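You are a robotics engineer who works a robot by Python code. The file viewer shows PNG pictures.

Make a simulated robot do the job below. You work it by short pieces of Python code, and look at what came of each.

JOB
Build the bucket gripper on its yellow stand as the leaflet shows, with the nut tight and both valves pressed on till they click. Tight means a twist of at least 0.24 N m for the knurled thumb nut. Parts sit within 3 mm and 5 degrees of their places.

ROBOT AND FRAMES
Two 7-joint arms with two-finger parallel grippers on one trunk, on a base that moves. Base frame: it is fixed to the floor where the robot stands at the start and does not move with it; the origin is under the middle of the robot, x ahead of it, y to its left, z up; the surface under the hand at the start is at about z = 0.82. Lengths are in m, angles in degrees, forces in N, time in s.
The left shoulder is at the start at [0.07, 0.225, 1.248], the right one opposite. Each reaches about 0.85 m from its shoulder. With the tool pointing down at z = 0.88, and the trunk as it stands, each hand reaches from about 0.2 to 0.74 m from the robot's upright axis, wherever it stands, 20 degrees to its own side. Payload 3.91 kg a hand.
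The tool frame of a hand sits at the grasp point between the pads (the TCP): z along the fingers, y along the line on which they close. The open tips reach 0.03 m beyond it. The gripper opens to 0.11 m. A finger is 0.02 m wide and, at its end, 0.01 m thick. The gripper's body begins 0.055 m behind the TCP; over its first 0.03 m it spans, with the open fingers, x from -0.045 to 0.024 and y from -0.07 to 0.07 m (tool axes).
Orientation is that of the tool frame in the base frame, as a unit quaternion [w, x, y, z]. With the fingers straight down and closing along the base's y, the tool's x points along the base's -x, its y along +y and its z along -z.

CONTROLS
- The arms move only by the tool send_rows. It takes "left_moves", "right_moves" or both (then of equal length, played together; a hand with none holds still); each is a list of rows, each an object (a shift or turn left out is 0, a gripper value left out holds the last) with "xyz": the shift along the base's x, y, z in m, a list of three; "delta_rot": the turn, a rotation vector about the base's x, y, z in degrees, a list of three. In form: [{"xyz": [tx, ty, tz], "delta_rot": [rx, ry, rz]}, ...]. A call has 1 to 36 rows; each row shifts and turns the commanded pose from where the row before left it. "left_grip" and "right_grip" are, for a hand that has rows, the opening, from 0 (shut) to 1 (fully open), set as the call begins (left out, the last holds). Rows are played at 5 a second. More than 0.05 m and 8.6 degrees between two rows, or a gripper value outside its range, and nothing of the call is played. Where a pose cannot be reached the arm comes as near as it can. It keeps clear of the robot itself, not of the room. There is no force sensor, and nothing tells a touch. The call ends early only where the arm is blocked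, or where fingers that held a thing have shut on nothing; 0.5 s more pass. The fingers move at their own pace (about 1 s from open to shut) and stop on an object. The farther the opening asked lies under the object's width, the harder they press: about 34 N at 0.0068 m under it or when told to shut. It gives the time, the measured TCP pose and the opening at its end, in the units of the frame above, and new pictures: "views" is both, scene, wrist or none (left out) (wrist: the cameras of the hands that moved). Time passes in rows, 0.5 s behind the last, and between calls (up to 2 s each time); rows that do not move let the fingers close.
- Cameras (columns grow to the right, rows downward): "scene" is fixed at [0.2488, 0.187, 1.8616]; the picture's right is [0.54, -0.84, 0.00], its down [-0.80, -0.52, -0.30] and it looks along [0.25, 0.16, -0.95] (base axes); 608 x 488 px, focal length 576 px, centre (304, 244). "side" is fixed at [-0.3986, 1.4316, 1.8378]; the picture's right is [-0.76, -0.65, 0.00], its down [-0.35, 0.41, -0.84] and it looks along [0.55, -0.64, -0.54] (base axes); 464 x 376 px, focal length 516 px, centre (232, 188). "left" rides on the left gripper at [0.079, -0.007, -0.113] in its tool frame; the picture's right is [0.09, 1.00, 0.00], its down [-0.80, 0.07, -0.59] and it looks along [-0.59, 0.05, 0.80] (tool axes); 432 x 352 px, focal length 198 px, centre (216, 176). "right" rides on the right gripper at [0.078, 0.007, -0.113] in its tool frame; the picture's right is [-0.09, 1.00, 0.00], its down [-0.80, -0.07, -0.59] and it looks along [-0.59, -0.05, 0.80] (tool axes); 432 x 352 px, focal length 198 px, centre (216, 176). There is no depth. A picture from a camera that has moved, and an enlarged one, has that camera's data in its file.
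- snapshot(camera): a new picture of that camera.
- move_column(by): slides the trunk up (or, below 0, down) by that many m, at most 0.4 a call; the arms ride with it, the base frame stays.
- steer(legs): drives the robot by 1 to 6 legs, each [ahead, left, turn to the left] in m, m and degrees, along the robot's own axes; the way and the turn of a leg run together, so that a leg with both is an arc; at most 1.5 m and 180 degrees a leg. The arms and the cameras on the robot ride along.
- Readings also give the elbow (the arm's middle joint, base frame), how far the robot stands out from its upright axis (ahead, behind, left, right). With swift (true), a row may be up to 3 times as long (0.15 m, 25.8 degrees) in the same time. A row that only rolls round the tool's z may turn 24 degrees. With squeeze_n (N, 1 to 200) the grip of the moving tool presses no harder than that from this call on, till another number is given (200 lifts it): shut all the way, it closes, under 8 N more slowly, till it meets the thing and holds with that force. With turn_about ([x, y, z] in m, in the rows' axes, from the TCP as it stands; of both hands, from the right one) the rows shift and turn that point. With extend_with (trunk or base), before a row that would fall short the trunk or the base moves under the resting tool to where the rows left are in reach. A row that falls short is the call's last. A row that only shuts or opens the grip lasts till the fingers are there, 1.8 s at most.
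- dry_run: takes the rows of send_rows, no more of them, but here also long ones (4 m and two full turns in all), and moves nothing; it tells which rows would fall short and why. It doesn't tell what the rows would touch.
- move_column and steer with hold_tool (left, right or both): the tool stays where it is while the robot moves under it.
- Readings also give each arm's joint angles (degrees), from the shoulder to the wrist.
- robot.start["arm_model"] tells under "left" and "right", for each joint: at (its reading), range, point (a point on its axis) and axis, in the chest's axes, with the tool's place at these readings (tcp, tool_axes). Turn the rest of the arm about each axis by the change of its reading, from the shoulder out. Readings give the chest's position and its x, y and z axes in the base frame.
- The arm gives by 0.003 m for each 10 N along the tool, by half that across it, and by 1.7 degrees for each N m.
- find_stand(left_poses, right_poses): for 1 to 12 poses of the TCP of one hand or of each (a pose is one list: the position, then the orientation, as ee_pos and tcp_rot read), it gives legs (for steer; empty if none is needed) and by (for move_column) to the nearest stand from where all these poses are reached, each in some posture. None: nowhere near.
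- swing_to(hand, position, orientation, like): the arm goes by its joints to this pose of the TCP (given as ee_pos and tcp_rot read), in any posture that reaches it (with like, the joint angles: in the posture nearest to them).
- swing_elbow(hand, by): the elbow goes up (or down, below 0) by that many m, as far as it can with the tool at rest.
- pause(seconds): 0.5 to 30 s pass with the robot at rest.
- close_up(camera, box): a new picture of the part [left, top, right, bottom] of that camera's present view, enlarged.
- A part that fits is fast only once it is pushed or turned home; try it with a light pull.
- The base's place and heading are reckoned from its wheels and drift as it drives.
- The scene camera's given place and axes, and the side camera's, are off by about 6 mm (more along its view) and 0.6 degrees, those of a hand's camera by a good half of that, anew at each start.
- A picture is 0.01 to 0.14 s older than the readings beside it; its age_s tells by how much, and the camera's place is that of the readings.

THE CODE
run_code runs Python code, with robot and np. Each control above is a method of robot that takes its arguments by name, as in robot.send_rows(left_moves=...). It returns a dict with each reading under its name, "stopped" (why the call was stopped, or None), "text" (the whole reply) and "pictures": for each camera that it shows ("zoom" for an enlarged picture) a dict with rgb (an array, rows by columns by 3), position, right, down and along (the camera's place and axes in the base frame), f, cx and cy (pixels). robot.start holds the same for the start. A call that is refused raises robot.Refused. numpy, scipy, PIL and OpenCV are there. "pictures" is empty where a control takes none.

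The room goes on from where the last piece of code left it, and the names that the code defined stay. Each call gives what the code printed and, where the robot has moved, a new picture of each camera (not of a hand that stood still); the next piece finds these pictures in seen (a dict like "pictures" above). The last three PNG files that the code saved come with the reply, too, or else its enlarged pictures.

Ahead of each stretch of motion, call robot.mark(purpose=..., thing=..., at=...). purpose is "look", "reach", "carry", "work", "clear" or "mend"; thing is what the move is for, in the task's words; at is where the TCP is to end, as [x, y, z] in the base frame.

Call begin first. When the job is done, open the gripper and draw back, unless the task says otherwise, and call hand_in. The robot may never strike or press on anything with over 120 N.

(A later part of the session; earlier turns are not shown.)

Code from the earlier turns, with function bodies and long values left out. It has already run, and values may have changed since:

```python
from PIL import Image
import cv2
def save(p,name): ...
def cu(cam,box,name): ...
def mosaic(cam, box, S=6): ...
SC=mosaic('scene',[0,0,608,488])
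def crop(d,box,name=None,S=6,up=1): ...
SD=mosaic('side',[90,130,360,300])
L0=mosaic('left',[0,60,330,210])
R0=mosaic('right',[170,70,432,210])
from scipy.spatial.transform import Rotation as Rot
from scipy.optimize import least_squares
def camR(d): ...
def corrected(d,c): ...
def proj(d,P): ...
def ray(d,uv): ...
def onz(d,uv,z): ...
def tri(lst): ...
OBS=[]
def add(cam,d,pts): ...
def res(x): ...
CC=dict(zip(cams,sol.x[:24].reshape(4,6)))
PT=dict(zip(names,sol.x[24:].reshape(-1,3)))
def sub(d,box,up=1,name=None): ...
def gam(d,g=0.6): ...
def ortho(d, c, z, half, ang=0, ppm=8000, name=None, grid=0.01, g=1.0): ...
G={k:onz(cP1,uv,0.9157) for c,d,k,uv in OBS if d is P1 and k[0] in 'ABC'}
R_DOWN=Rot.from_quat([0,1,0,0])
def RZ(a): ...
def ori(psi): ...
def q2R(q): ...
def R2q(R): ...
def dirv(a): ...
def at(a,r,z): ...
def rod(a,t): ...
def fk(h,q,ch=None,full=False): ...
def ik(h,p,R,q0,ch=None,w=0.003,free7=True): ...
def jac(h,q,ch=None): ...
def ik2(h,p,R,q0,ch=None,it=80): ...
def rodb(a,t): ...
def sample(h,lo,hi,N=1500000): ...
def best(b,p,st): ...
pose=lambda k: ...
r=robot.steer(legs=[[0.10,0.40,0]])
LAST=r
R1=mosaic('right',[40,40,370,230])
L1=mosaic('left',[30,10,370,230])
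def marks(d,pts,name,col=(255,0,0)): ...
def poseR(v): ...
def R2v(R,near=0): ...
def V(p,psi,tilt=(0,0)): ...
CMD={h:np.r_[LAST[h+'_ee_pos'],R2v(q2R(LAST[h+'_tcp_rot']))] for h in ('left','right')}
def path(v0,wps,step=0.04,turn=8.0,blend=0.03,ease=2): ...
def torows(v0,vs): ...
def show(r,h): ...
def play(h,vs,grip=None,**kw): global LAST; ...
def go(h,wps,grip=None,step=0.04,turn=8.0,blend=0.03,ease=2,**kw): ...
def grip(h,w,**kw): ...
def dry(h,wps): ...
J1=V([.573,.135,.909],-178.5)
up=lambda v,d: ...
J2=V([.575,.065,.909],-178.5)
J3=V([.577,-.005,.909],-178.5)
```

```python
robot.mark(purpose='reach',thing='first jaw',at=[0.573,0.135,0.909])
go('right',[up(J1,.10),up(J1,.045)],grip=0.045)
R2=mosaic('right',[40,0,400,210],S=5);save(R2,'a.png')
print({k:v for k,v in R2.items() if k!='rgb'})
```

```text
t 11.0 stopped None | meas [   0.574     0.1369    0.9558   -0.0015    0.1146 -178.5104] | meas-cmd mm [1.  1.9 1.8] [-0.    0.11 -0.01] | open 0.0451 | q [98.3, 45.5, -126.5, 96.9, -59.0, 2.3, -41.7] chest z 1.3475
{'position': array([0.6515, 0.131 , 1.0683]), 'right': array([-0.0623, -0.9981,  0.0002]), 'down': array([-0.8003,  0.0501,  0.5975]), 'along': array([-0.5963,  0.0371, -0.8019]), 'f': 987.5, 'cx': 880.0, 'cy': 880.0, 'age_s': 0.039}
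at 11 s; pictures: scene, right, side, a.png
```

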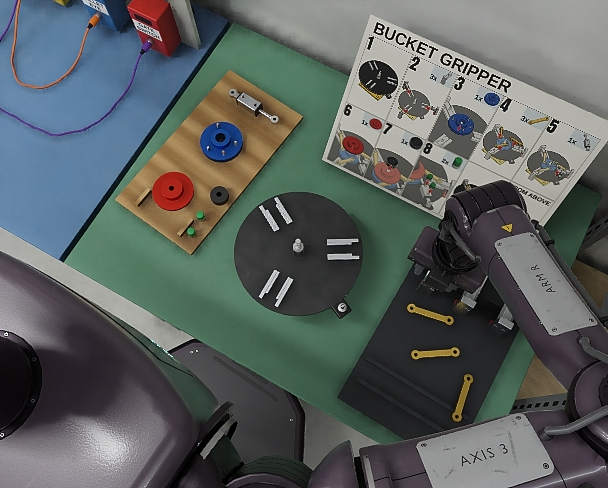

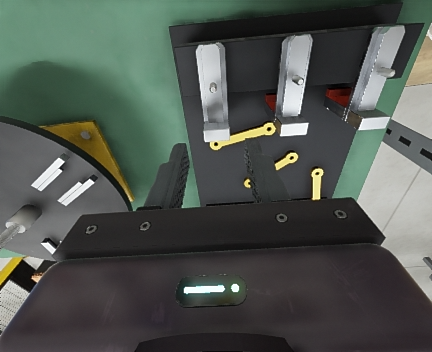

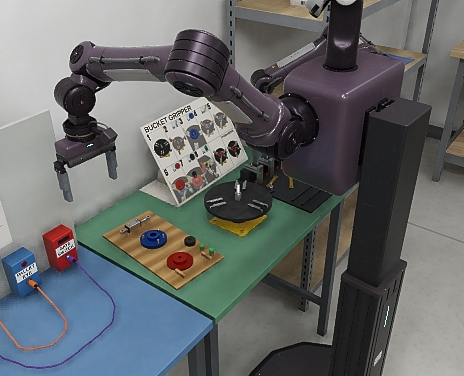

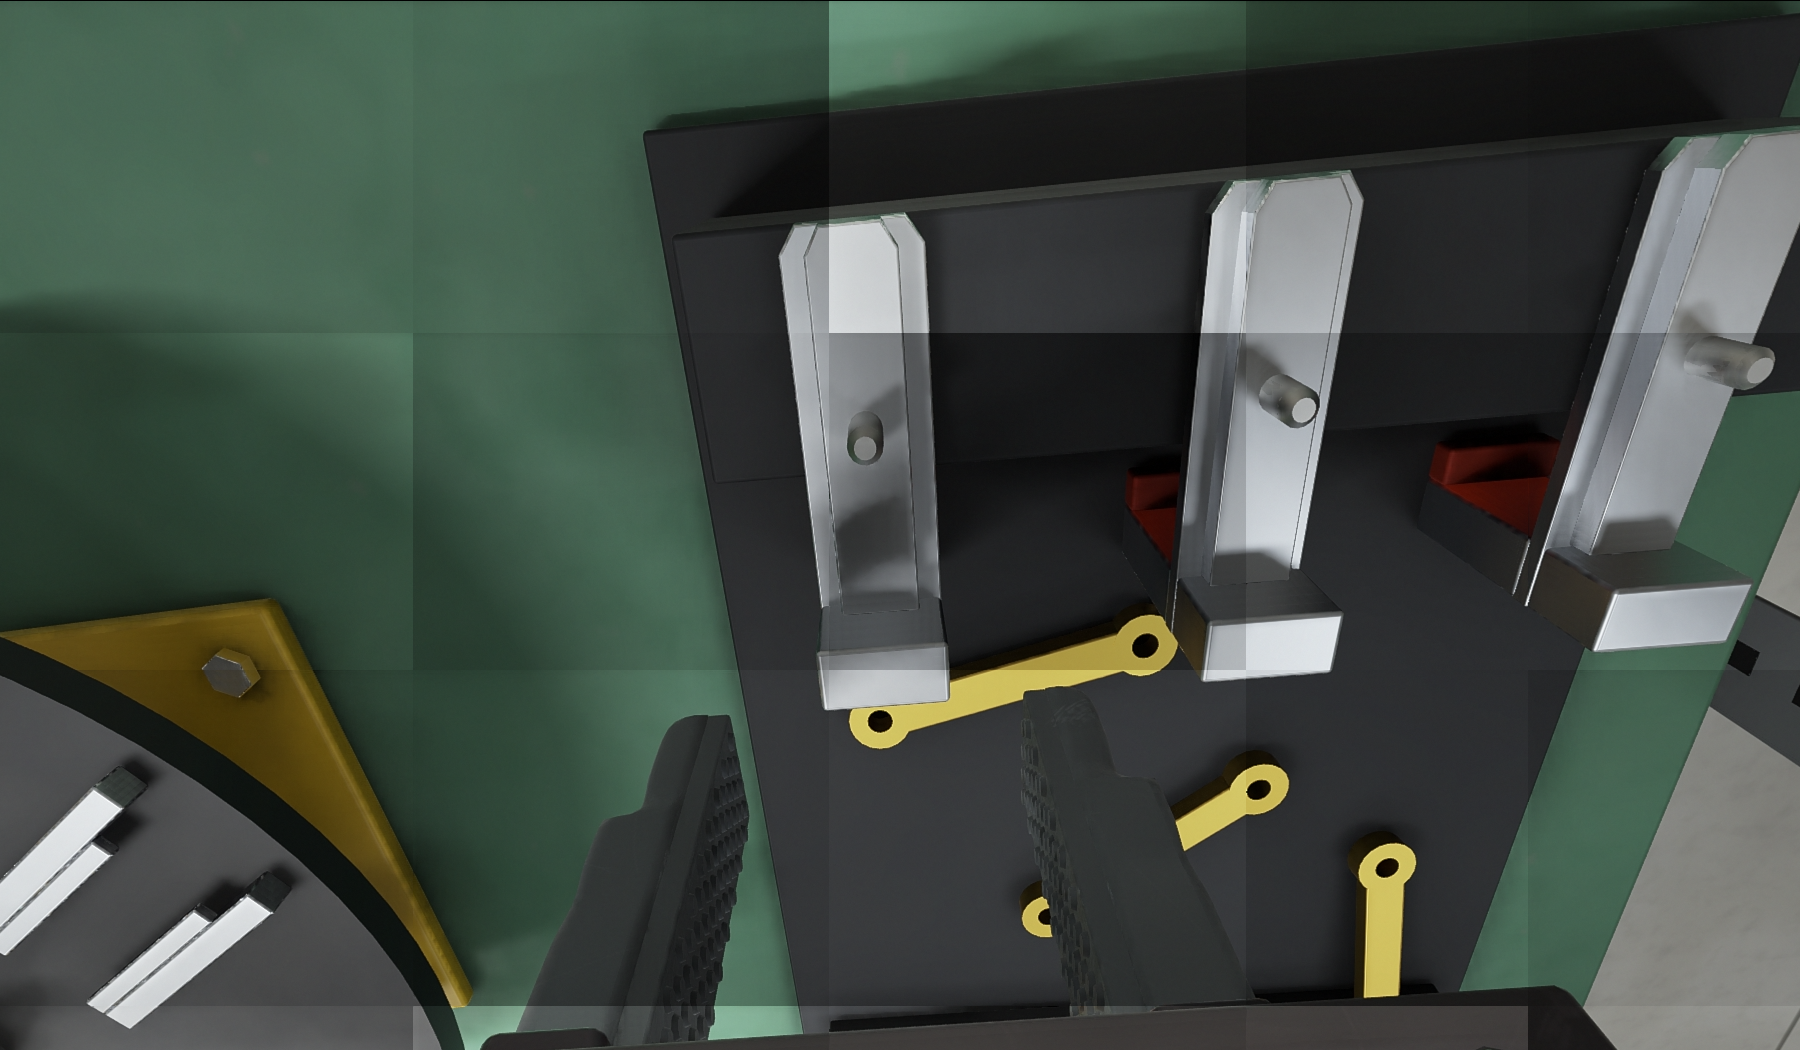

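```python
add('right',R2,dict(j1=(864,448),j2=(1304,410),j3=(1759,369),l1a=(880,720),l1b=(1144,645),l2b=(1258,789),l3a=(1387,867),B2=(93,787),B1=(275,912),B3=(128,1028)))
add('right',R1,dict(l1a=(519,489),l1b=(409,529),l2a=(378,364),l2b=(307,455),l3a=(202,408),l3b=(93,269),stud=(889,468),anch=(604,360),A1=(885,165),A2=(796,180),A3=(915,306),A4=(832,320),B1=(715,539),B2=(770,592),B3=(794,468),B4=(850,527),C1=(1100,544),C2=(1129,475),C3=(993,505),C4=(1020,433),red=(1497,310),nut=(1317,406),hub=(1431,580),cr=(1305,728),h2=(1374,599),h3=(1453,527),h4=(1393,546)))
def vid(cam,d): return cam if cam in('scene','side') else {id(L0):'L0',id(R0):'R0',id(R1):'R1',id(R2):'R2'}[id(d)]
views=['scene','side','L0','R0','R1','R2']
names=sorted({k for _,_,k,_ in OBS if sum(o[2]==k for o in OBS)>1})
X0=np.array([PT[n] if n in PT else G[n] for n in names])
groups={}
for cam,d,k,uv in OBS:
    if k in names: groups.setdefault(id(d),[views.index(vid(cam,d)),d,[],[]]);groups[id(d)][2].append(names.index(k));groups[id(d)][3].append(uv)
lev=[[names.index(k) for k in g] for g in ([g+i for g in 'ABC' for i in '1234'],['j1','j2','j3'],['l1a','l1b','l2a','l2b'],['h1','h2','h3','h4'],['ce','cr'])]
def res(x):
    C=x[:36].reshape(6,6);X=x[36:].reshape(-1,3);r=[]
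    for i,d,ks,uv in groups.values(): r.append(((proj(corrected(d,C[i]),X[ks])-uv)/.7).ravel())
    for i in range(6):
        s=1 if i<2 else .55
        r+=[C[i,:3]/(0.004*s),C[i,3:]/(np.radians(.4)*s)]
    for i in (3,4):
        r+=[(C[i,:3]-C[5,:3])/(.0015 if i==4 else .004),(C[i,3:]-C[5,3:])/np.radians(.1 if i==4 else .2)]
    for g in lev: r.append((X[g,2]-X[g,2].mean())/.00005)
    return np.concatenate(r)
sol=least_squares(res,np.r_[np.zeros(36),X0.ravel()],x_scale=1e-3,loss='soft_l1',f_scale=2)
CC2=dict(zip(views,sol.x[:36].reshape(6,6)));PT=dict(zip(names,sol.x[36:].reshape(-1,3)))
print(np.sqrt(np.mean(sol.fun**2)),np.abs(sol.fun).max())
for k in CC2: print(k,CC2[k][:3],np.degrees(CC2[k][3:]))
for k in PT: print(k,PT[k],end='; ')
ctr=np.mean([PT[g+i] for g in 'ABC' for i in '1234'],axis=0);print('\nctr',ctr)
for g in 'ABC':
    o=(PT[g+'1']+PT[g+'2'])/2-ctr;i=(PT[g+'3']+PT[g+'4'])/2-ctr
    print(g,np.linalg.norm(o),np.linalg.norm(i),np.degrees(np.arctan2(o[1],o[0])))
a=PT['anch']-ctr;print('anch',np.hypot(*a[:2]),np.degrees(np.arctan2(a[1],a[0])))
for l in '123': print(np.linalg.norm(PT['l%sa'%l]-PT['l%sb'%l]))
print(np.linalg.norm(PT['ce']-PT['cr']),np.linalg.norm(PT['j1']-PT['j3']))
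# camera in tool frame
def nominal(h):
    d=robot.start['pictures'][h];Rt=q2R(robot.start[h+'_tcp_rot']).inv()
    return dict(position=np.array([.078,.007,-.113] if h=='right' else [.079,-.007,-.113]),right=Rt.apply(d['right']),down=Rt.apply(d['down']),along=Rt.apply(d['along']))
NOM={h:nominal(h) for h in ('left','right')}
def intool(d,h,c): e=dict(d);e.update(NOM[h]);return corrected(e,c)
FO=[(R1,.1099,[(638,637),(676,757),(1480,570),(1462,695)]),(R2,.0451,[(730,714),(749,815),(1024,691),(1021,792)])]
def fr(x):
    r=[]
    for d,w,uv in FO:
        w=w/2+x[7];P=[[x[6],-w,.03],[-x[6],-w,.03],[x[6],w,.03],[-x[6],w,.03]]
        r.append((proj(intool(d,'right',x[:6]),P)-uv-.5).ravel()/1.5)
    return np.r_[np.concatenate(r),(x[3:6]-(CC2['R1']+CC2['R2'])[3:]/2)/np.radians(.1),x[:3]/.003,x[7]/.0005]
s=least_squares(fr,np.r_[np.zeros(6),.01,0],x_scale=1e-3);print(s.x[:3],np.degrees(s.x[3:6]),s.x[6:],s.fun)
HC={'right':s.x[:6]}
```

```text
0.7801334135859519 3.195084585049293
scene [-0.0013 -0.0046  0.0041] [0.2391 0.1705 0.3152]
side [-0.0009  0.0005 -0.0062] [ 0.1734 -0.0297  0.4301]
L0 [-0.0031 -0.0009  0.0023] [-0.1015 -0.1225  0.0661]
R0 [ 0.0018 -0.     -0.0016] [-0.2507  0.0784  0.0906]
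R1 [-0.0017 -0.0016 -0.0014] [-0.1486  0.3036  0.0702]
R2 [-0.0011 -0.001  -0.0019] [-0.1807  0.3488  0.0104]
A1 [0.391  0.3671 0.9152]; A2 [0.3931 0.3308 0.9153]; A3 [0.4442 0.3704 0.9153]; A4 [0.4465 0.3343 0.9153]; B1 [0.5377 0.259  0.9152]; B2 [0.5679 0.2791 0.9152]; B3 [0.508  0.3039 0.9153]; B4 [0.5383 0.3238 0.9153]; C1 [0.5578 0.4401 0.9153]; C2 [0.5254 0.4562 0.9153]; C3 [0.5339 0.3922 0.9153]; C4 [0.5015 0.4084 0.9152]; anch [0.4496 0.2395 0.9317]; ce [0.7233 0.6604 0.8441]; cr [0.7181 0.5551 0.8441]; h1 [0.6448 0.6404 0.8529]; h2 [0.6309 0.5882 0.8529]; h3 [0.5927 0.6264 0.8529]; h4 [0.6008 0.5961 0.8529]; hub [0.6225 0.6181 0.8543]; j1 [0.6136 0.1359 0.8992]; j2 [0.6151 0.0658 0.8992]; j3 [ 0.6168 -0.004   0.8991]; l1a [0.5325 0.1378 0.8385]; l1b [0.5491 0.071  0.8385]; l2a [0.4639 0.0912 0.8385]; l2b [0.5051 0.0355 0.8385]; l3a [ 0.4766 -0.0058  0.8393]; l3b [ 0.4084 -0.0161  0.8486]; n1 [0.7219 0.6336 0.8583]; n2 [0.7202 0.602  0.8587]; nut [0.5257 0.5547 0.8455]; red [0.4867 0.6377 0.8474]; stud [0.4953 0.3555 0.9639]; v1 [0.4707 0.5587 0.8524]; v2 [0.4352 0.5537 0.8525]; 
ctr [0.4954 0.3554 0.9153]
A 0.10357167737330437 0.050222952215778875 -176.40284286470524
B 0.10371634027703504 0.04997390138372289 -56.43288983547364
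C 0.10358780458887472 0.05010340647509139 63.53606848885222
anch 0.12469969223658944 -111.56630974464387
0.06891385080088304
0.06927249904543088
0.0695811568758464
0.10546415395877773 0.1399608508754943
[-0.0013 -0.0019  0.0003] [-0.1567  0.3186  0.0755] [0.0095 0.0006] [-0.7862  0.1304 -0.0805 -1.4067 -0.4969 -0.5347 -0.0109  0.1578  0.467   0.5079  0.7784 -0.1334 -0.7312  0.1177  1.2268  1.4055  0.0793 -0.0761  0.352
 -0.4381 -0.6455  0.1062  1.1199]
at 11 s; pictures: none, as the robot has not moved
```

```python
def toolpose(dc,h):
    t=intool(dc,h,HC[h]);Rw=camR(dc)@camR(t).T
    return np.r_[dc['position']-Rw@t['position'],R2v(Rot.from_matrix(Rw),CMD[h][5])]
def camfrom(d,h,v):
    t=intool(d,h,HC[h]);R=poseR(v);e=dict(d)
    e['position']=v[:3]+R.apply(t['position'])
    for k in('right','down','along'): e[k]=R.apply(t[k])
    return e
def seg(a,b,ds=.0007,trim=.0005):
    a,b=np.array(a,float),np.array(b,float);L=np.linalg.norm(b-a);u=(b-a)/L
    s=np.linspace(trim,L-trim,max(3,int(L/ds)));return np.c_[a+s[:,None]*u,np.tile(u,(len(s),1))]
def poly(p,z,closed=True,**k):
    p=[np.r_[q,z]/1000 for q in p];return np.vstack([seg(p[i],p[(i+1)%len(p)],**k) for i in range(len(p)-(0 if closed else 1))])
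def circ(c,r,n=48,a0=0,a1=360):
    t=np.radians(np.linspace(a0,a1,n,endpoint=False));c=np.array(c)/1000;r=r/1000
    return np.c_[c[0]+r*np.cos(t),c[1]+r*np.sin(t),c[2]+0*t,-np.sin(t),np.cos(t),0*t]
def objR(o): return Rot.from_rotvec([o[3],o[4],0],degrees=True)*RZ(o[5])
def place(M,o): R=objR(o);return np.c_[R.apply(M[:,:3])+o[:3],R.apply(M[:,3:])]
def opt(o,p): return objR(o).apply(np.array(p)/1000)+o[:3]
def edges(d,M,k,thr=4):
    if '_f' not in d or d['_f'].shape!=d['rgb'].shape: d['_f']=cv2.GaussianBlur((255*(d['rgb']/255.)**.8).astype(np.float32),(0,0),.8)
    uv=proj(d,M[:,:3]);t=proj(d,M[:,:3]+1e-4*M[:,3:])-uv;t/=np.linalg.norm(t,axis=1)[:,None];n=np.c_[-t[:,1],t[:,0]]
    s=np.arange(-k-1,k+1.01,.25);pr=0
    for a in (-1,0,1):
        Q=(uv[:,None]+a*t[:,None]+s[None,:,None]*n[:,None]-.5).astype(np.float32)
        pr=pr+cv2.remap(d['_f'],Q[...,0],Q[...,1],cv2.INTER_LINEAR)/3
    g=np.linalg.norm(pr[:,8:]-pr[:,:-8],axis=2)/2/1.73;s=s[4:-4]
    pk=np.zeros_like(g,bool);pk[:,1:-1]=(g[:,1:-1]>=g[:,2:])&(g[:,1:-1]>=g[:,:-2])
    sc=np.sqrt(g)*pk*(g>thr)*np.exp(-.5*(s/(.8*k))**2);j=sc.argmax(1)
    H,W=d['rgb'].shape[:2]
    ok=(sc.max(1)>0)&(uv[:,0]>k+3)&(uv[:,1]>k+3)&(uv[:,0]<W-k-3)&(uv[:,1]<H-k-3)
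    return uv+s[j,None]*n,n,ok
def efit(fun,x0,sig,ks=(12,8,5,3,3),verbose=True):
    # fun(x) -> list of (camera, world edge model); sig = prior sigma of x (0: fixed)
    x0=np.array(x0,float);sig=np.array(sig,float);fr=sig>0;y=np.zeros(fr.sum())
    def X(y): x=x0.copy();x[fr]+=y*sig[fr];return x
    for k in ks:
        E=[edges(d,M,k) for d,M in fun(X(y))]
        def r(y): return np.concatenate([(((proj(d,M[:,:3])-e)*n).sum(1))[ok] for (d,M),(e,n,ok) in zip(fun(X(y)),E)]+[np.repeat(y*.5,16)])
        s=least_squares(r,y,loss='cauchy',f_scale=max(.8,k/4));y=s.x
    if verbose: print('fit: used',[(int(e[2].sum()),len(e[2])) for e in E],'median px',round(float(np.median(np.abs(s.fun[:-16*len(y)]))),2))
    return X(y)
def prep(d): d['_f']=cv2.GaussianBlur((255*(d['rgb']/255.)**.8).astype(np.float32),(0,0),.8);return d
def overlay(d,M,name=None,pad=40,maxw=1300,g=.7,focus=None):
    uv=proj(d,M[:,:3]);H,W=d['rgb'].shape[:2];fv=uv if focus is None else proj(d,focus[:,:3])
    l,t=np.maximum(fv.min(0)-pad,0).astype(int);r,b=np.minimum(fv.max(0)+pad,[W,H]).astype(int)
    s=min(4,maxw/(r-l),maxw/(b-t));im=cv2.resize(d['rgb'][t:b,l:r],None,fx=s,fy=s,interpolation=cv2.INTER_CUBIC);im=(255*(im/255.)**g).astype(np.uint8)
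    for p in (uv-[l,t])*s-.5: cv2.circle(im,(int(round(p[0])),int(round(p[1]))),1,(255,0,255),-1)
    if name: Image.fromarray(im).save(name)
    return im
def jawM(p):
    w,nose,tf,tr,tz,rz,rw,pr=p
    return np.vstack([poly([(-30,w),(nose-4,w),(nose,w-3)],5,False),poly([(-30,-w),(nose-4,-w),(nose,3-w)],5,False),
      poly([(-30,rw),(nose-4,rw),(nose,rw-3),(nose,3-rw),(nose-4,-rw),(-30,-rw)],rz,False,ds=.0014),
      poly([(tf,w-.2),(tr,w-.2),(tr,.2-w),(tf,.2-w)],tz),circ((0,0,23.5),pr,40)])
prep(R2);prep(SC);prep(SD);prep(R0);prep(L0);prep(R1)
cR2=corrected(R2,CC2['R2']);cSC=corrected(SC,CC2['scene']);cSD=corrected(SD,CC2['side']);cR0=corrected(R0,CC2['R0']);cR1=corrected(R1,CC2['R1']);cL0=corrected(L0,CC2['L0'])
def jo(i,x): return np.r_[PT['j%d'%(i+1)]-[0,0,.0235],0,0,x[8+i]]
x=efit(lambda x:[(d,np.vstack([place(jawM(x[:8]),jo(i,x)) for i in I])) for d,I in ((cR2,(0,1,2)),(cSC,(0,1,2)),(cR0,(0,1,2)))],[12,30,-33.2,-44.8,28,12,8,1.8,1.4,1.4,1.4],[1]*8+[2]*3,ks=(6,4,3,3))
print(x);JM=jawM(x[:8]);JO=[jo(i,x) for i in range(3)]
overlay(cR2,np.vstack([place(JM,o) for o in JO[:2]]),'a.png')
tp=toolpose(cR2,'right');print(tp,tp-CMD['right'],opt(JO[0],(-39,0,33.5)))
```

```text
Traceback (most recent call last):
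  File "code18", line 60, in <module>
    x=efit(lambda x:[(d,np.vstack([place(jawM(x[:8]),jo(i,x)) for i in I])) for d,I in ((cR2,(0,1,2)),(cSC,(0,1,2)),(cR0,(0,1,2)))],[12,30,-33.2,-44.8,28,12,8,1.8,1.4,1.4,1.4],[1]*8+[2]*3,ks=(6,4,3,3))
  File "code18", line 41, in efit
    s=least_squares(r,y,loss='cauchy',f_scale=max(.8,k/4));y=s.x
  File "code18", line 40, in r
    def r(y): return np.concatenate([(((proj(d,M[:,:3])-e)*n).sum(1))[ok] for (d,M),(e,n,ok) in zip(fun(X(y)),E)]+[np.repeat(y*.5,16)])
                                        ~~~~~~~~~~~~~~~^~
ValueError: operands could not be broadcast together with shapes (1215,2) (1203,2)
at 11 s; pictures: none, as the robot has not moved
```

```python
def seg(a,b,ds=.0007,trim=.0005,n=None):
    a,b=np.array(a,float),np.array(b,float);L=np.linalg.norm(b-a);u=(b-a)/L
    n=n or (8 if L<.0075 else 20 if L<.032 else 50)
    s=np.linspace(trim,L-trim,n);return np.c_[a+s[:,None]*u,np.tile(u,(len(s),1))]
x=efit(lambda x:[(d,np.vstack([place(jawM(x[:8]),jo(i,x)) for i in I])) for d,I in ((cR2,(0,1,2)),(cSC,(0,1,2)),(cR0,(0,1,2)))],[12,30,-33.2,-44.8,28,12,8,1.8,1.4,1.4,1.4],[1]*8+[2]*3,ks=(6,4,3,3))
print(x);JM=jawM(x[:8]);JO=[jo(i,x) for i in range(3)]
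overlay(cR2,np.vstack([place(JM,o) for o in JO[:2]]),'a.png')
tp=toolpose(cR2,'right');print(tp,tp-CMD['right'],opt(JO[0],(-39,0,33.5)))
```

```text
fit: used [(921, 1116), (1072, 1116), (1026, 1116)] median px 0.52
[ 11.8907  29.9692 -33.7906 -44.5045  26.8422  10.6341   7.2959   1.8048   1.1372   0.9883   0.895 ]
[   0.5732    0.1357    0.9582    0.0428    0.3454 -178.4634] [0.0002 0.0007 0.0042 0.0428 0.3454 0.0366] [0.5746 0.1351 0.9092]
at 11 s; pictures: a.png
```

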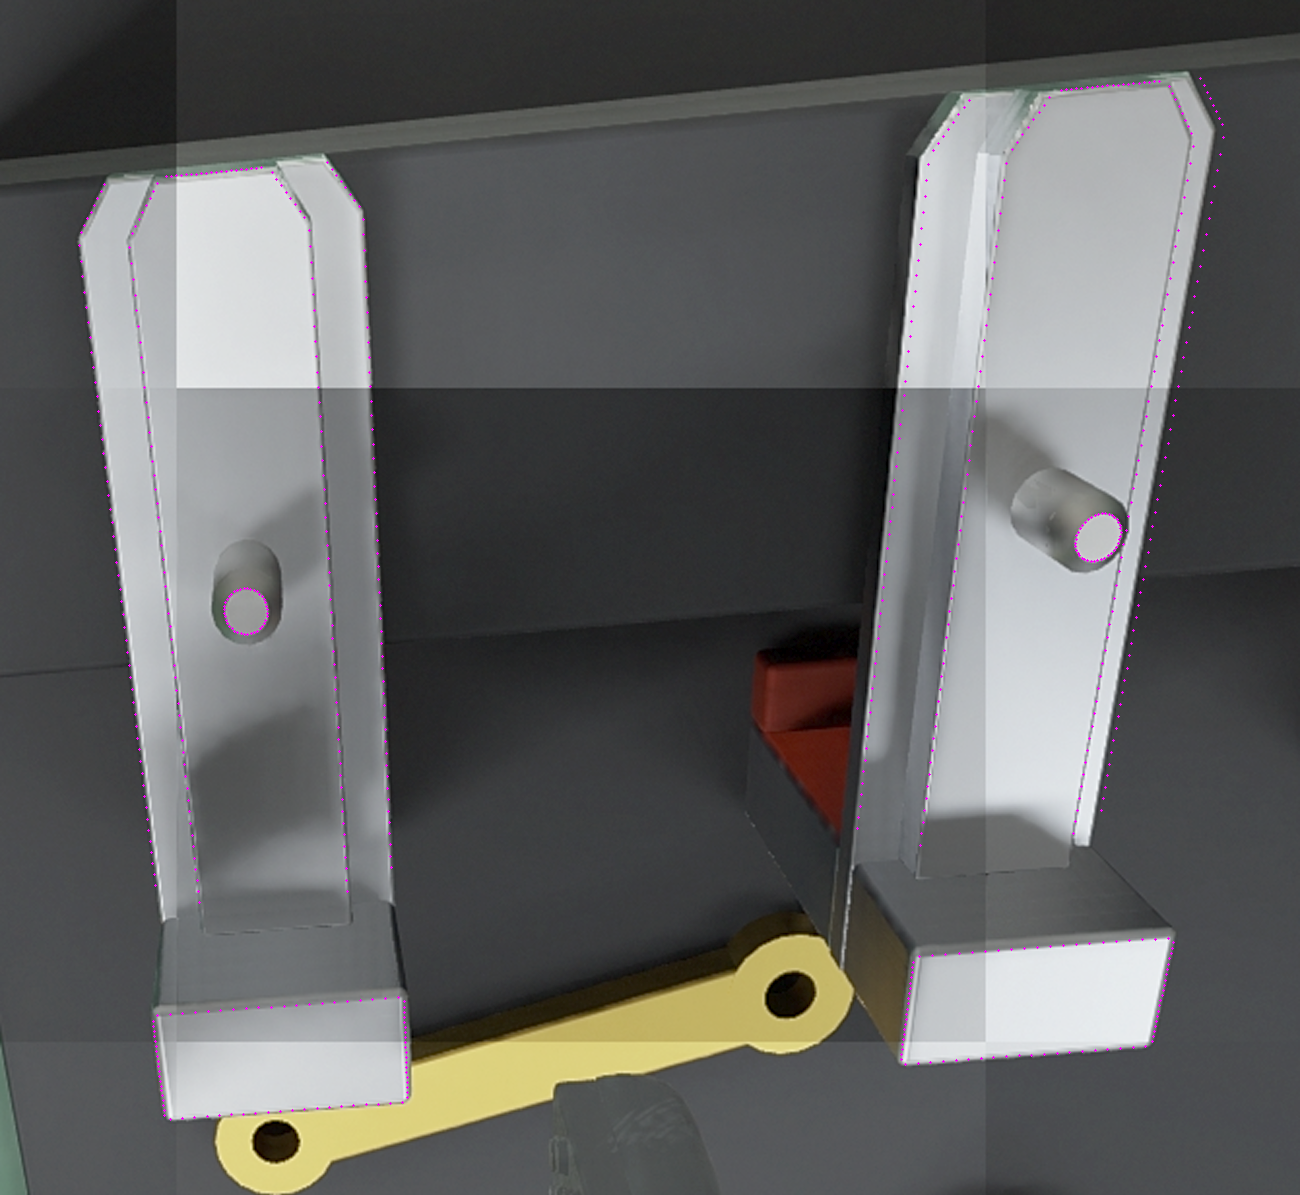

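```python
def jawM(p):
    w,nose,tf,tr,tz,rz,rw,fz,tw=p
    return np.vstack([poly([(-30,w),(nose-4,w),(nose,w-3)],fz,False),poly([(-30,-w),(nose-4,-w),(nose,3-w)],fz,False),
      poly([(-30,rw),(nose-4,rw),(nose,rw-2.5),(nose,2.5-rw),(nose-4,-rw),(-30,-rw)],rz,False),
      poly([(tf,tw),(tr,tw),(tr,-tw),(tf,-tw)],tz),circ((0,0,25),1.8,60)])
def jo(i,x): return np.r_[PT['j%d'%(i+1)]-[0,0,.025],0,0,x[9+i]]
x=efit(lambda x:[(d,np.vstack([place(jawM(x[:9]),jo(i,x)) for i in I])) for d,I in ((cR2,(0,1,2)),(cSC,(0,1,2)),(cR0,(0,1,2)))],[12,30,-33.8,-44.5,28.3,12.1,7.3,5,11.5,1.1,1,1],[1]*9+[2]*3,ks=(4,3,3))
print(x);JM=jawM(x[:9]);JO=[jo(i,x) for i in range(3)]
def baseM(p):
    ri,ro,rl,wo,wi,wl,R,h=p;M=[]
    for a in (0,120,240):
        for s in (1,-1):
            M.append(place(poly([(ri,s*wo),(ro,s*wo),(ro,s*wi),(rl,s*wi),(rl,s*wl),(ri,s*wl)],0),[0,0,0,0,0,a]))
    return np.vstack(M+[circ((0,0,-h),R,300)])
xb=efit(lambda x:[(d,place(baseM(x[:8]),x[8:])) for d in (cSC,cSD,cR0,cR1,cR2,cL0)],np.r_[50,104,92,18.2,12.5,8.3,111.8,8,ctr,0,0,183.56],[1]*8+[.001]*3+[0,0,1],ks=(4,3,2))
print(xb)
BM=baseM(xb[:8]);BM[:,2]+=xb[7]/1000;BO=xb[8:].copy();BO[2]-=xb[7]/1000;BW=place(BM,BO);ctr=BO[:3].copy();ZD=BO[2]
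overlay(cSD,BW,'a.png');overlay(cR2,np.vstack([place(JM,o) for o in JO]),'b.png')
```

```text
fit: used [(1085, 1176), (1130, 1176), (1074, 1176)] median px 0.5
[ 11.9215  29.9756 -33.8449 -44.5578  28.2019  12.0902   7.2912   4.9124  11.683    1.1911   1.1201   1.0581]
fit: used [(1179, 1236), (1137, 1236), (803, 1236), (1172, 1236), (301, 1236), (852, 1236)] median px 0.29
[ 49.9628 103.7414  91.7672  18.3115  12.4103   8.2218 111.7081   8.3143   0.4954   0.3554   0.9155   0.       0.     183.5816]
at 11 s; pictures: a.png, b.png
```

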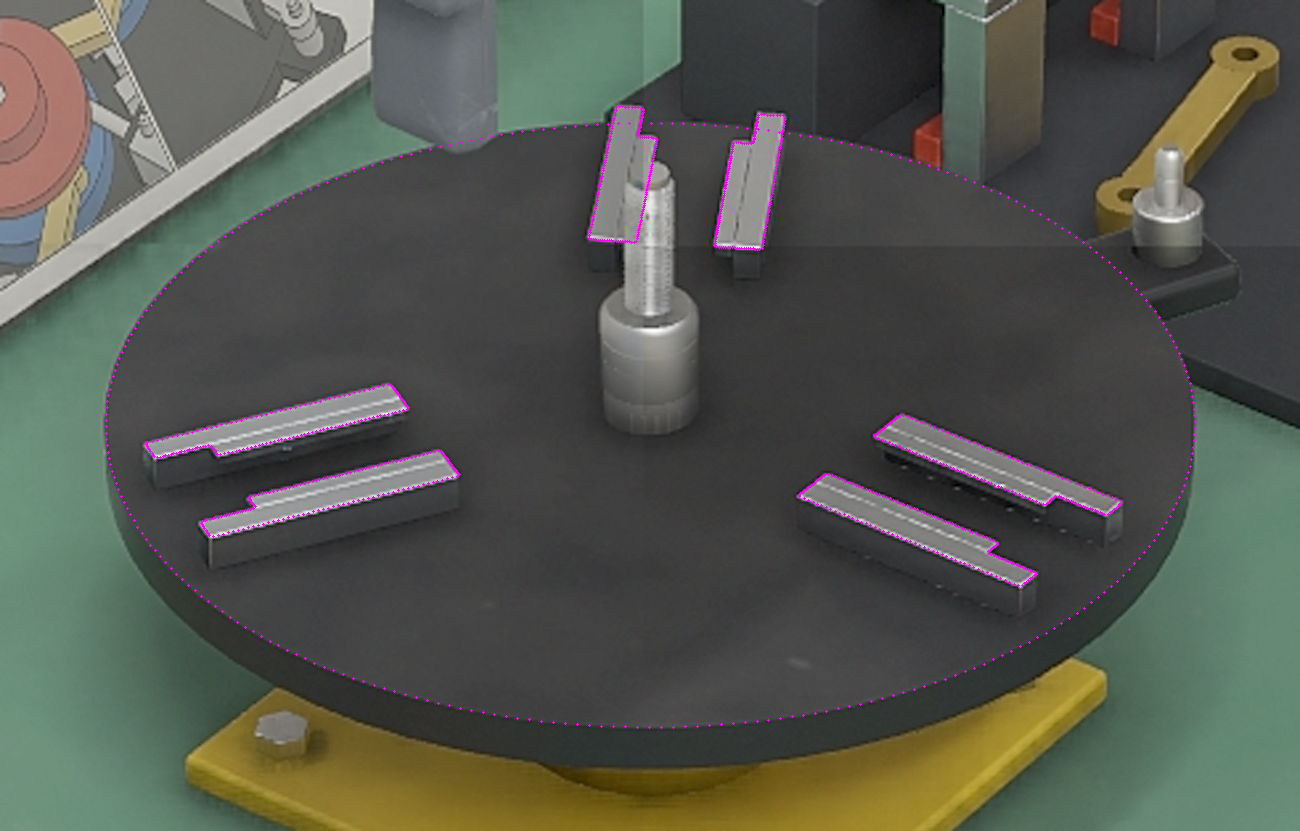

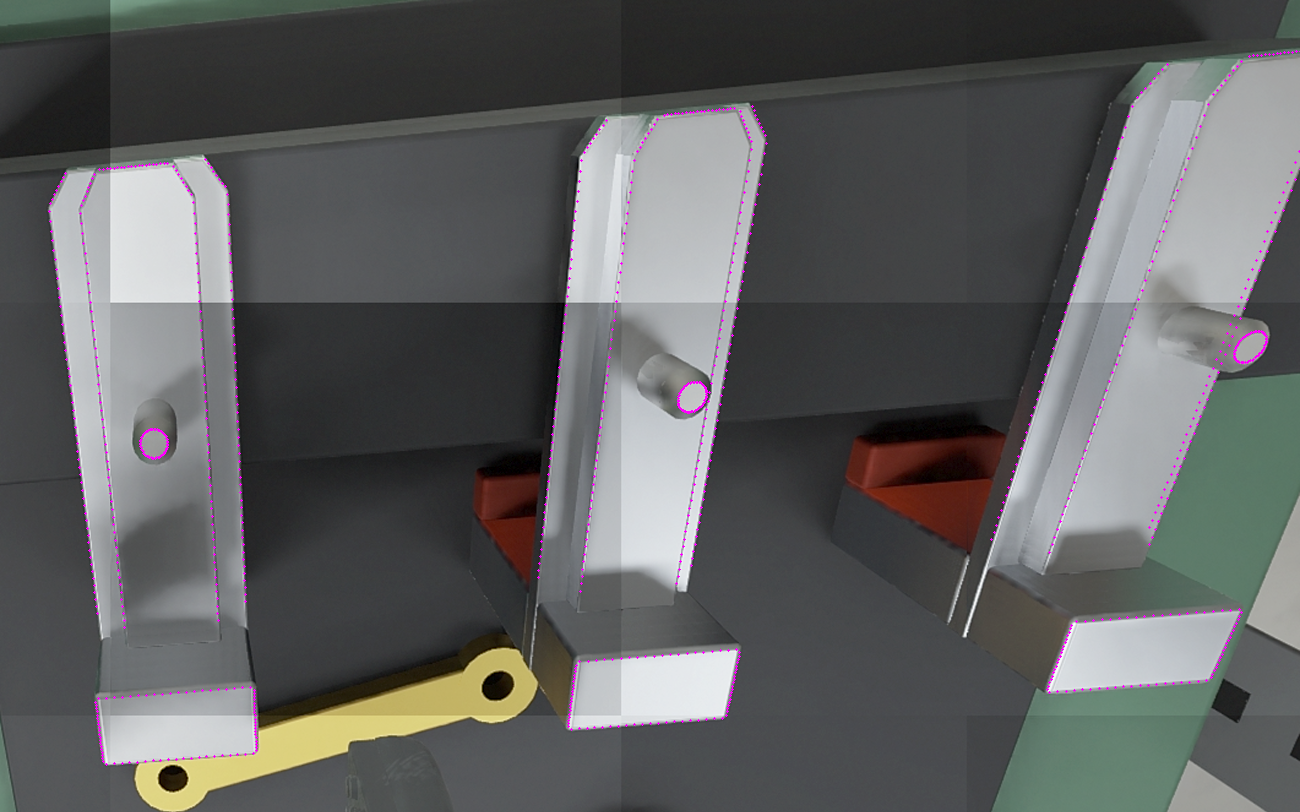

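```python
OFF={'right':np.r_[(tp-CMD['right'])[:3],0,0,0]}
def locate(h,W,box=[100,0,330,205],S=5,ks=(14,9,5,3,2),d=None):
    d=d or prep(mosaic(h,box,S))
    v=efit(lambda v:[(camfrom(d,h,v),W)],CMD[h]+OFF[h],[.003]*3+[.3]*3,ks=ks)
    print('tool',v,'true-cmd',np.round((v-CMD[h])[:3]*1000,2),np.round((v-CMD[h])[3:],2))
    return camfrom(d,h,v),v
g=V(opt(JO[0],(-39,0,33)),JO[0][5]-180)
go('right',[g-OFF['right']],step=0.025,ease=1)
d,v=locate('right',np.vstack([place(JM,o) for o in JO]+[BW]),[0,0,432,205],S=4)
print('err',v-g)
if np.linalg.norm((v-g)[:3])<.002:
    grip('right',0.0)
    d,v=locate('right',np.vstack([place(JM,o) for o in JO[1:]]+[BW]),[0,0,432,205],S=4)
    o=efit(lambda o:[(d,place(JM,o))],JO[0],[.002]*3+[1]*3);print(o,o-JO[0])
overlay(d,np.vstack([place(JM,o) for o in JO]+[BW]),'a.png')
```

```text
t 12.2 stopped None | meas [   0.5747    0.1335    0.9042   -0.0015    0.1146 -178.5104] | meas-cmd mm [ 0.3 -0.9  1.2] [-0.    0.11  0.3 ] | open 0.0451 | q [90.4, 43.6, -125.2, 91.1, -55.0, -0.3, -44.5] chest z 1.3445
fit: used [(948, 2412)] median px 0.51
tool [   0.5737    0.133     0.9073    0.1246    0.2646 -178.4923] true-cmd [-0.67 -1.4   4.32] [0.12 0.26 0.32]
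err [-0.0009 -0.0021  0.0002  0.1246  0.2646  0.3166]
at 12 s; pictures: scene, right, side, a.png
```

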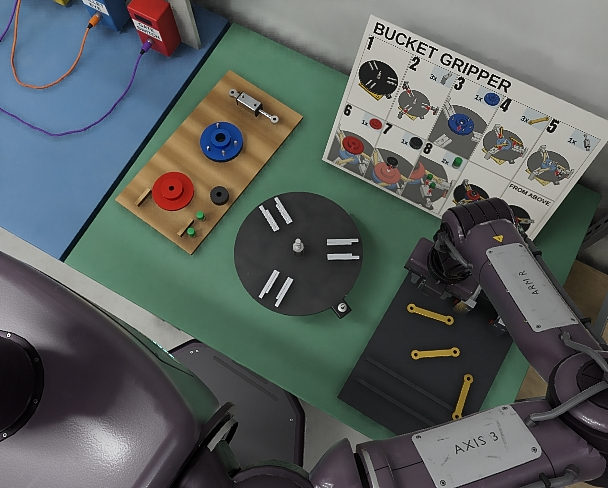

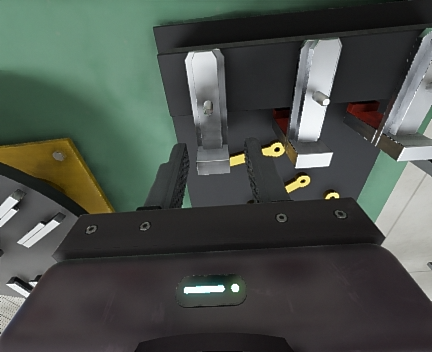

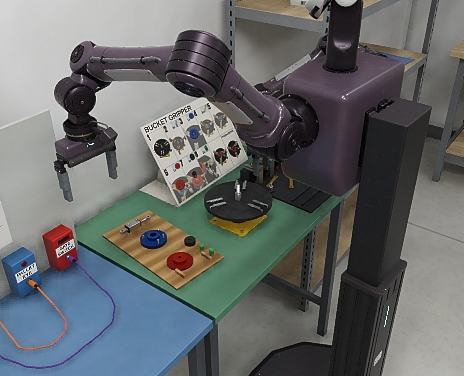

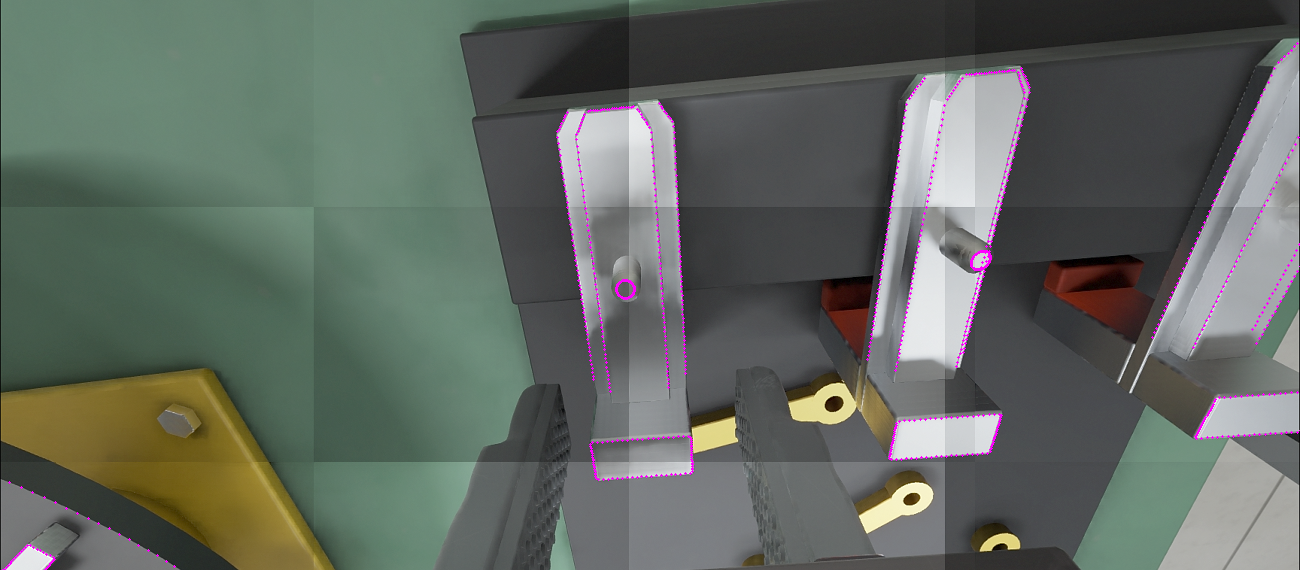

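```python
def readpose(d,h):
    Rw=camR(d)@camR(NOM[h]).T
    return np.r_[d['position']-Rw@NOM[h]['position'],R2v(Rot.from_matrix(Rw),CMD[h][5])]
def locate(h,W,box=[100,0,330,205],S=5,ks=(14,9,5,3,2),d=None):
    d=d or prep(mosaic(h,box,S));rp=readpose(d,h)
    v=efit(lambda v:[(camfrom(d,h,v),W)],rp+ROFF[h],[.003]*3+[.2]*3,ks=ks)
    f=lambda e:(np.round(e[:3]*1000,2),np.round(e[3:],2))
    print('tool',v,'true-cmd',*f(v-CMD[h]),'true-read',*f(v-rp))
    return camfrom(d,h,v),v
ROFF={'right':tp-readpose(R2,'right')};print(ROFF)
d,v=locate('right',np.vstack([place(JM,o) for o in JO]+[BW]),[0,0,432,205],S=4)
print(v-g)
```

```text
{'right': array([ 0.0005, -0.0003,  0.0024,  0.0158,  0.0233,  0.0702])}
fit: used [(948, 2412)] median px 0.51
tool [   0.5737    0.1329    0.9073    0.1231    0.2654 -178.4726] true-cmd [-0.69 -1.43  4.3 ] [0.12 0.27 0.34] true-read [ 0.44 -1.38  3.66] [0.03 0.02 0.01]
[-0.0009 -0.0021  0.0001  0.1231  0.2654  0.3363]
at 12 s; pictures: 218_zoom.png, 219_zoom.png, 220_zoom.png
```

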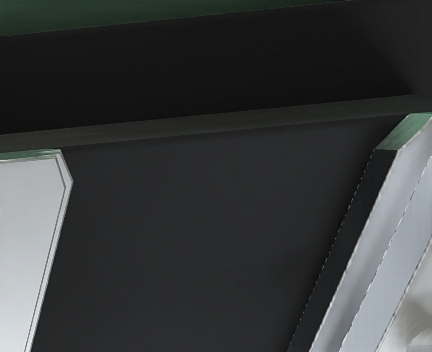

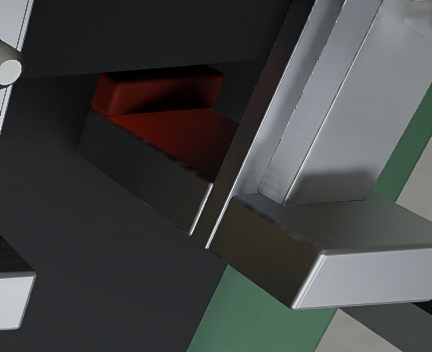

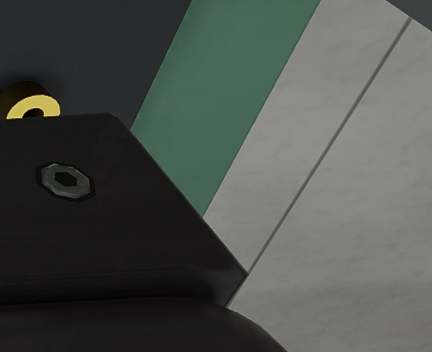

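```python
play('right',[CMD['right']+np.r_[.0007,.0018,0,0,0,0]]*4,grip=0.0)
d,v=locate('right',np.vstack([place(JM,o) for o in JO[1:]]+[BW]),[0,0,432,205],S=4)
o=efit(lambda o:[(d,place(JM,o))],JO[0],[.002]*3+[1]*3);print(o,o-JO[0]);print(v-g)
overlay(d,place(JM,o),'a.png',pad=150,maxw=700)
```

```text
t 13.3 stopped None | meas [   0.5751    0.1368    0.9049   -0.118     0.3426 -178.8541] | meas-cmd mm [0.  0.6 1.9] [-0.12  0.34 -0.05] | open 0.0236 | q [90.2, 43.0, -124.9, 90.7, -55.4, -0.2, -43.9] chest z 1.3445
fit: used [(569, 2020)] median px 0.5
tool [   0.575     0.1358    0.9076    0.001     0.4246 -178.8552] true-cmd [-0.09 -0.37  4.62] [ 0.    0.42 -0.05] true-read [-0.01 -1.19  1.9 ] [0.15 0.03 0.03]
fit: used [(377, 392)] median px 0.42
[ 0.6138  0.1366  0.8747  0.131  -0.1232  1.0549] [ 0.0002  0.0007  0.0006  0.131  -0.1232 -0.1362]
[ 0.0004  0.0007  0.0005  0.001   0.4246 -0.0463]
at 13 s; pictures: scene, right, side, a.png
```

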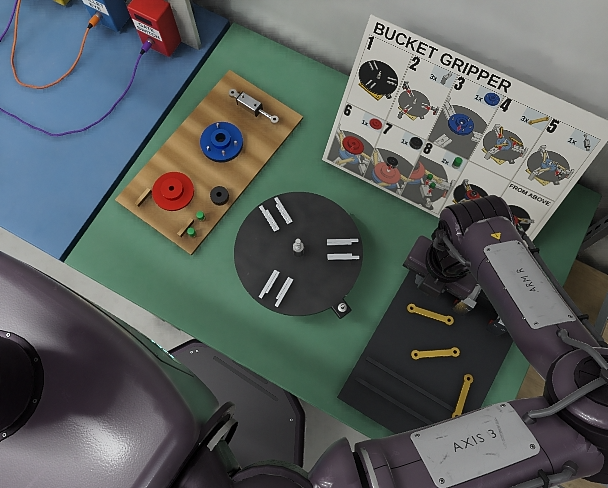

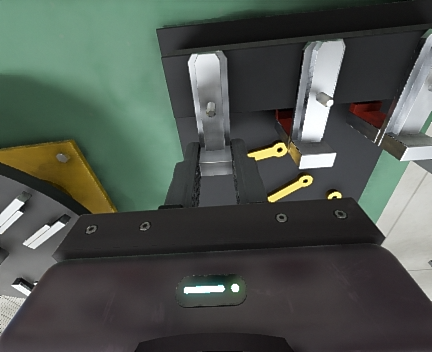

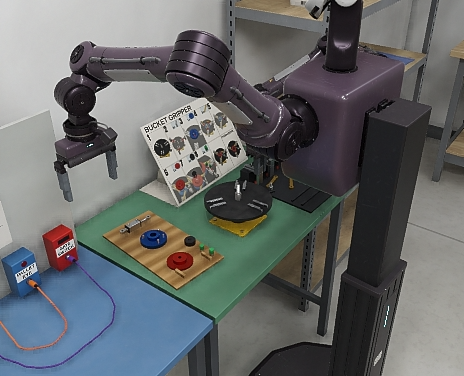

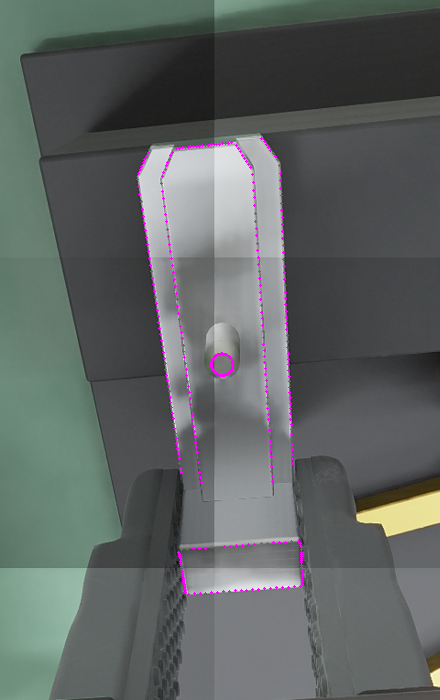

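```python
def held(v,o):
    Ri=poseR(v).inv();return (Ri.apply(o[:3]-v[:3]),Ri*objR(o))
def toolfor(o,T,near):
    R=objR(o)*T[1].inv();return np.r_[o[:3]-R.apply(T[0]),R2v(R,near)]
def objfrom(v,T,near=0):
    R=poseR(v);return np.r_[v[:3]+R.apply(T[0]),R2v(R*T[1]*R_DOWN,near)]
GA={'A':BO[5],'B':BO[5]+120,'C':BO[5]-120}
def jawat(gd,r,dz=0): return V(at(GA[gd],r/1000,ZD+dz/1000),GA[gd]-180)
T=held(v,o);OFF['right']=v-CMD['right']
tgt=toolfor(jawat('C',133,12),T,-296)-OFF['right'];print(tgt)
robot.mark(purpose='carry',thing='first jaw',at=list(toolfor(jawat('C',85),T,-296)[:3]))
a=CMD['right'].copy();a[2]=1.03;b=tgt.copy();b[2]=1.03
go('right',[a,b,tgt],blend=0.045)
d,v=locate('right',BW,[60,0,380,205],S=5)
o=efit(lambda o:[(d,place(JM,o))],objfrom(v,T,-116),[.002]*3+[1]*3);print(o-objfrom(v,T,-116),o-jawat('C',133,12))
overlay(d,np.vstack([place(JM,o),BW]),'a.png')
```

```text
[   0.5719    0.5097    0.9475    0.5449   -0.5621 -296.2827]
t 18.6 stopped None | meas [   0.5724    0.5117    0.9478    0.3874   -0.8384 -296.1471] | meas-cmd mm [0.5 2.  0.3] [-0.16 -0.28  0.14] | open 0.0236 | q [86.7, -14.5, -115.7, 59.8, -65.8, 8.4, 102.9] chest z 1.3466
fit: used [(203, 1236)] median px 0.26
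tool [   0.5711    0.5101    0.951     0.5534   -0.8816 -295.9017] true-cmd [-0.81  0.46  3.48] [ 0.01 -0.32  0.38] true-read [-1.45 -1.52  3.73] [-0.05  0.03  0.07]
fit: used [(377, 392)] median px 0.51
[ 0.0002  0.0003 -0.0003  0.454  -0.2563 -0.4151] [ 0.0002  0.001  -0.0017  0.4603 -1.0046  0.0086]
at 19 s; pictures: scene, right, side, a.png
```

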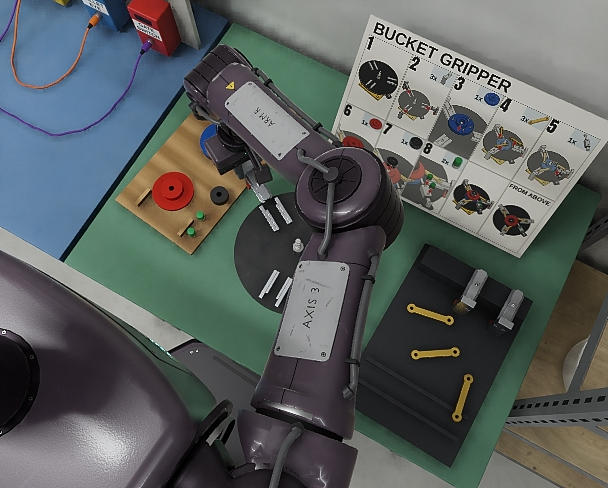

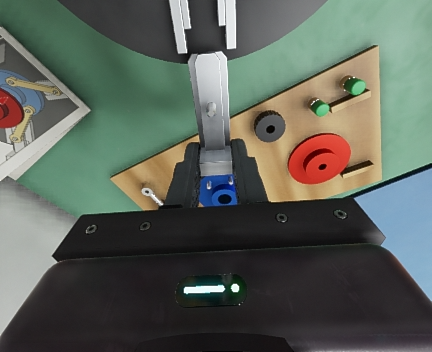

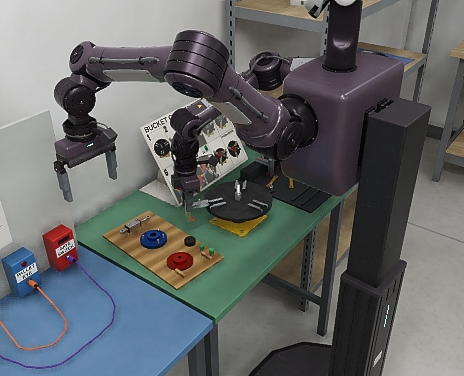

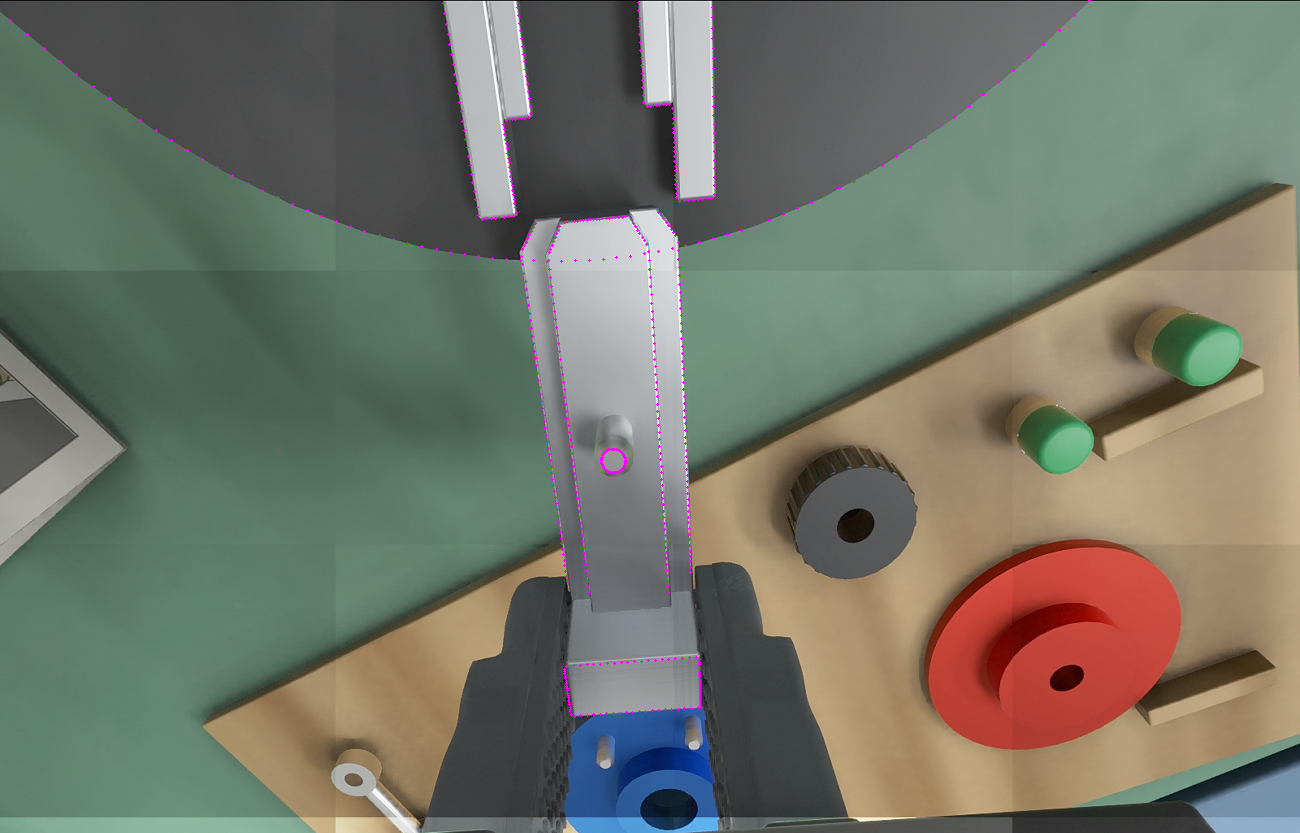

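```python
FIX={'scene':CC2['scene'],'side':CC2['side']}
def fixedview(cam,M,pad=6):
    b=corrected(robot.start['pictures'][cam],FIX[cam]);uv=proj(b,M[:,:3])
    box=[int(x) for x in np.r_[uv.min(0)-pad,uv.max(0)+pad]]
    return corrected(prep(mosaic(cam,box)),FIX[cam])
def rel(o,ref):
    Ri=RZ(-ref[5]);return np.round(np.r_[Ri.apply(o[:3]-ref[:3])*1000,Ri.apply([o[3],o[4],0])[:2],(o[5]-ref[5]+180)%360-180],2)
ds=fixedview('side',place(JM,o),14);dc=fixedview('scene',place(JM,o),10)
print('wrist only',rel(o,jawat('C',133)))
o2=efit(lambda o:[(d,place(JM,o)),(ds,place(JM,o)),(dc,place(JM,o))],o,[.002]*3+[1]*3,ks=(3,2));print(rel(o2,jawat('C',133)))
o3=efit(lambda o:[(ds,place(JM,o)),(dc,place(JM,o))],o,[.002]*3+[1]*3,ks=(3,2));print(rel(o3,jawat('C',133)))
JS=np.vstack([poly([(-45,s*12),(26,s*12)],0,False) for s in (1,-1)]+[seg((x/1000,-.012,0),(x/1000,-.012,-.044)) for x in(-45,-33)]+[seg((-.045,.012,0),(-.045,.012,-.044))])
overlay(ds,place(np.vstack([JM[::3],JS[::3]]),o2),'a.png',maxw=900);overlay(dc,place(JM[::2],o2),'b.png',maxw=800)
```

```text
wrist only [-0.95 -0.24 10.29  0.69  0.86  0.01]
fit: used [(361, 392), (252, 392), (224, 392)] median px 0.49
[-0.92 -0.27 10.35  0.67  0.75  0.01]
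fit: used [(251, 392), (237, 392)] median px 0.32
[-0.88 -0.47 10.59  1.15  0.45  0.29]
at 19 s; pictures: a.png, b.png
```

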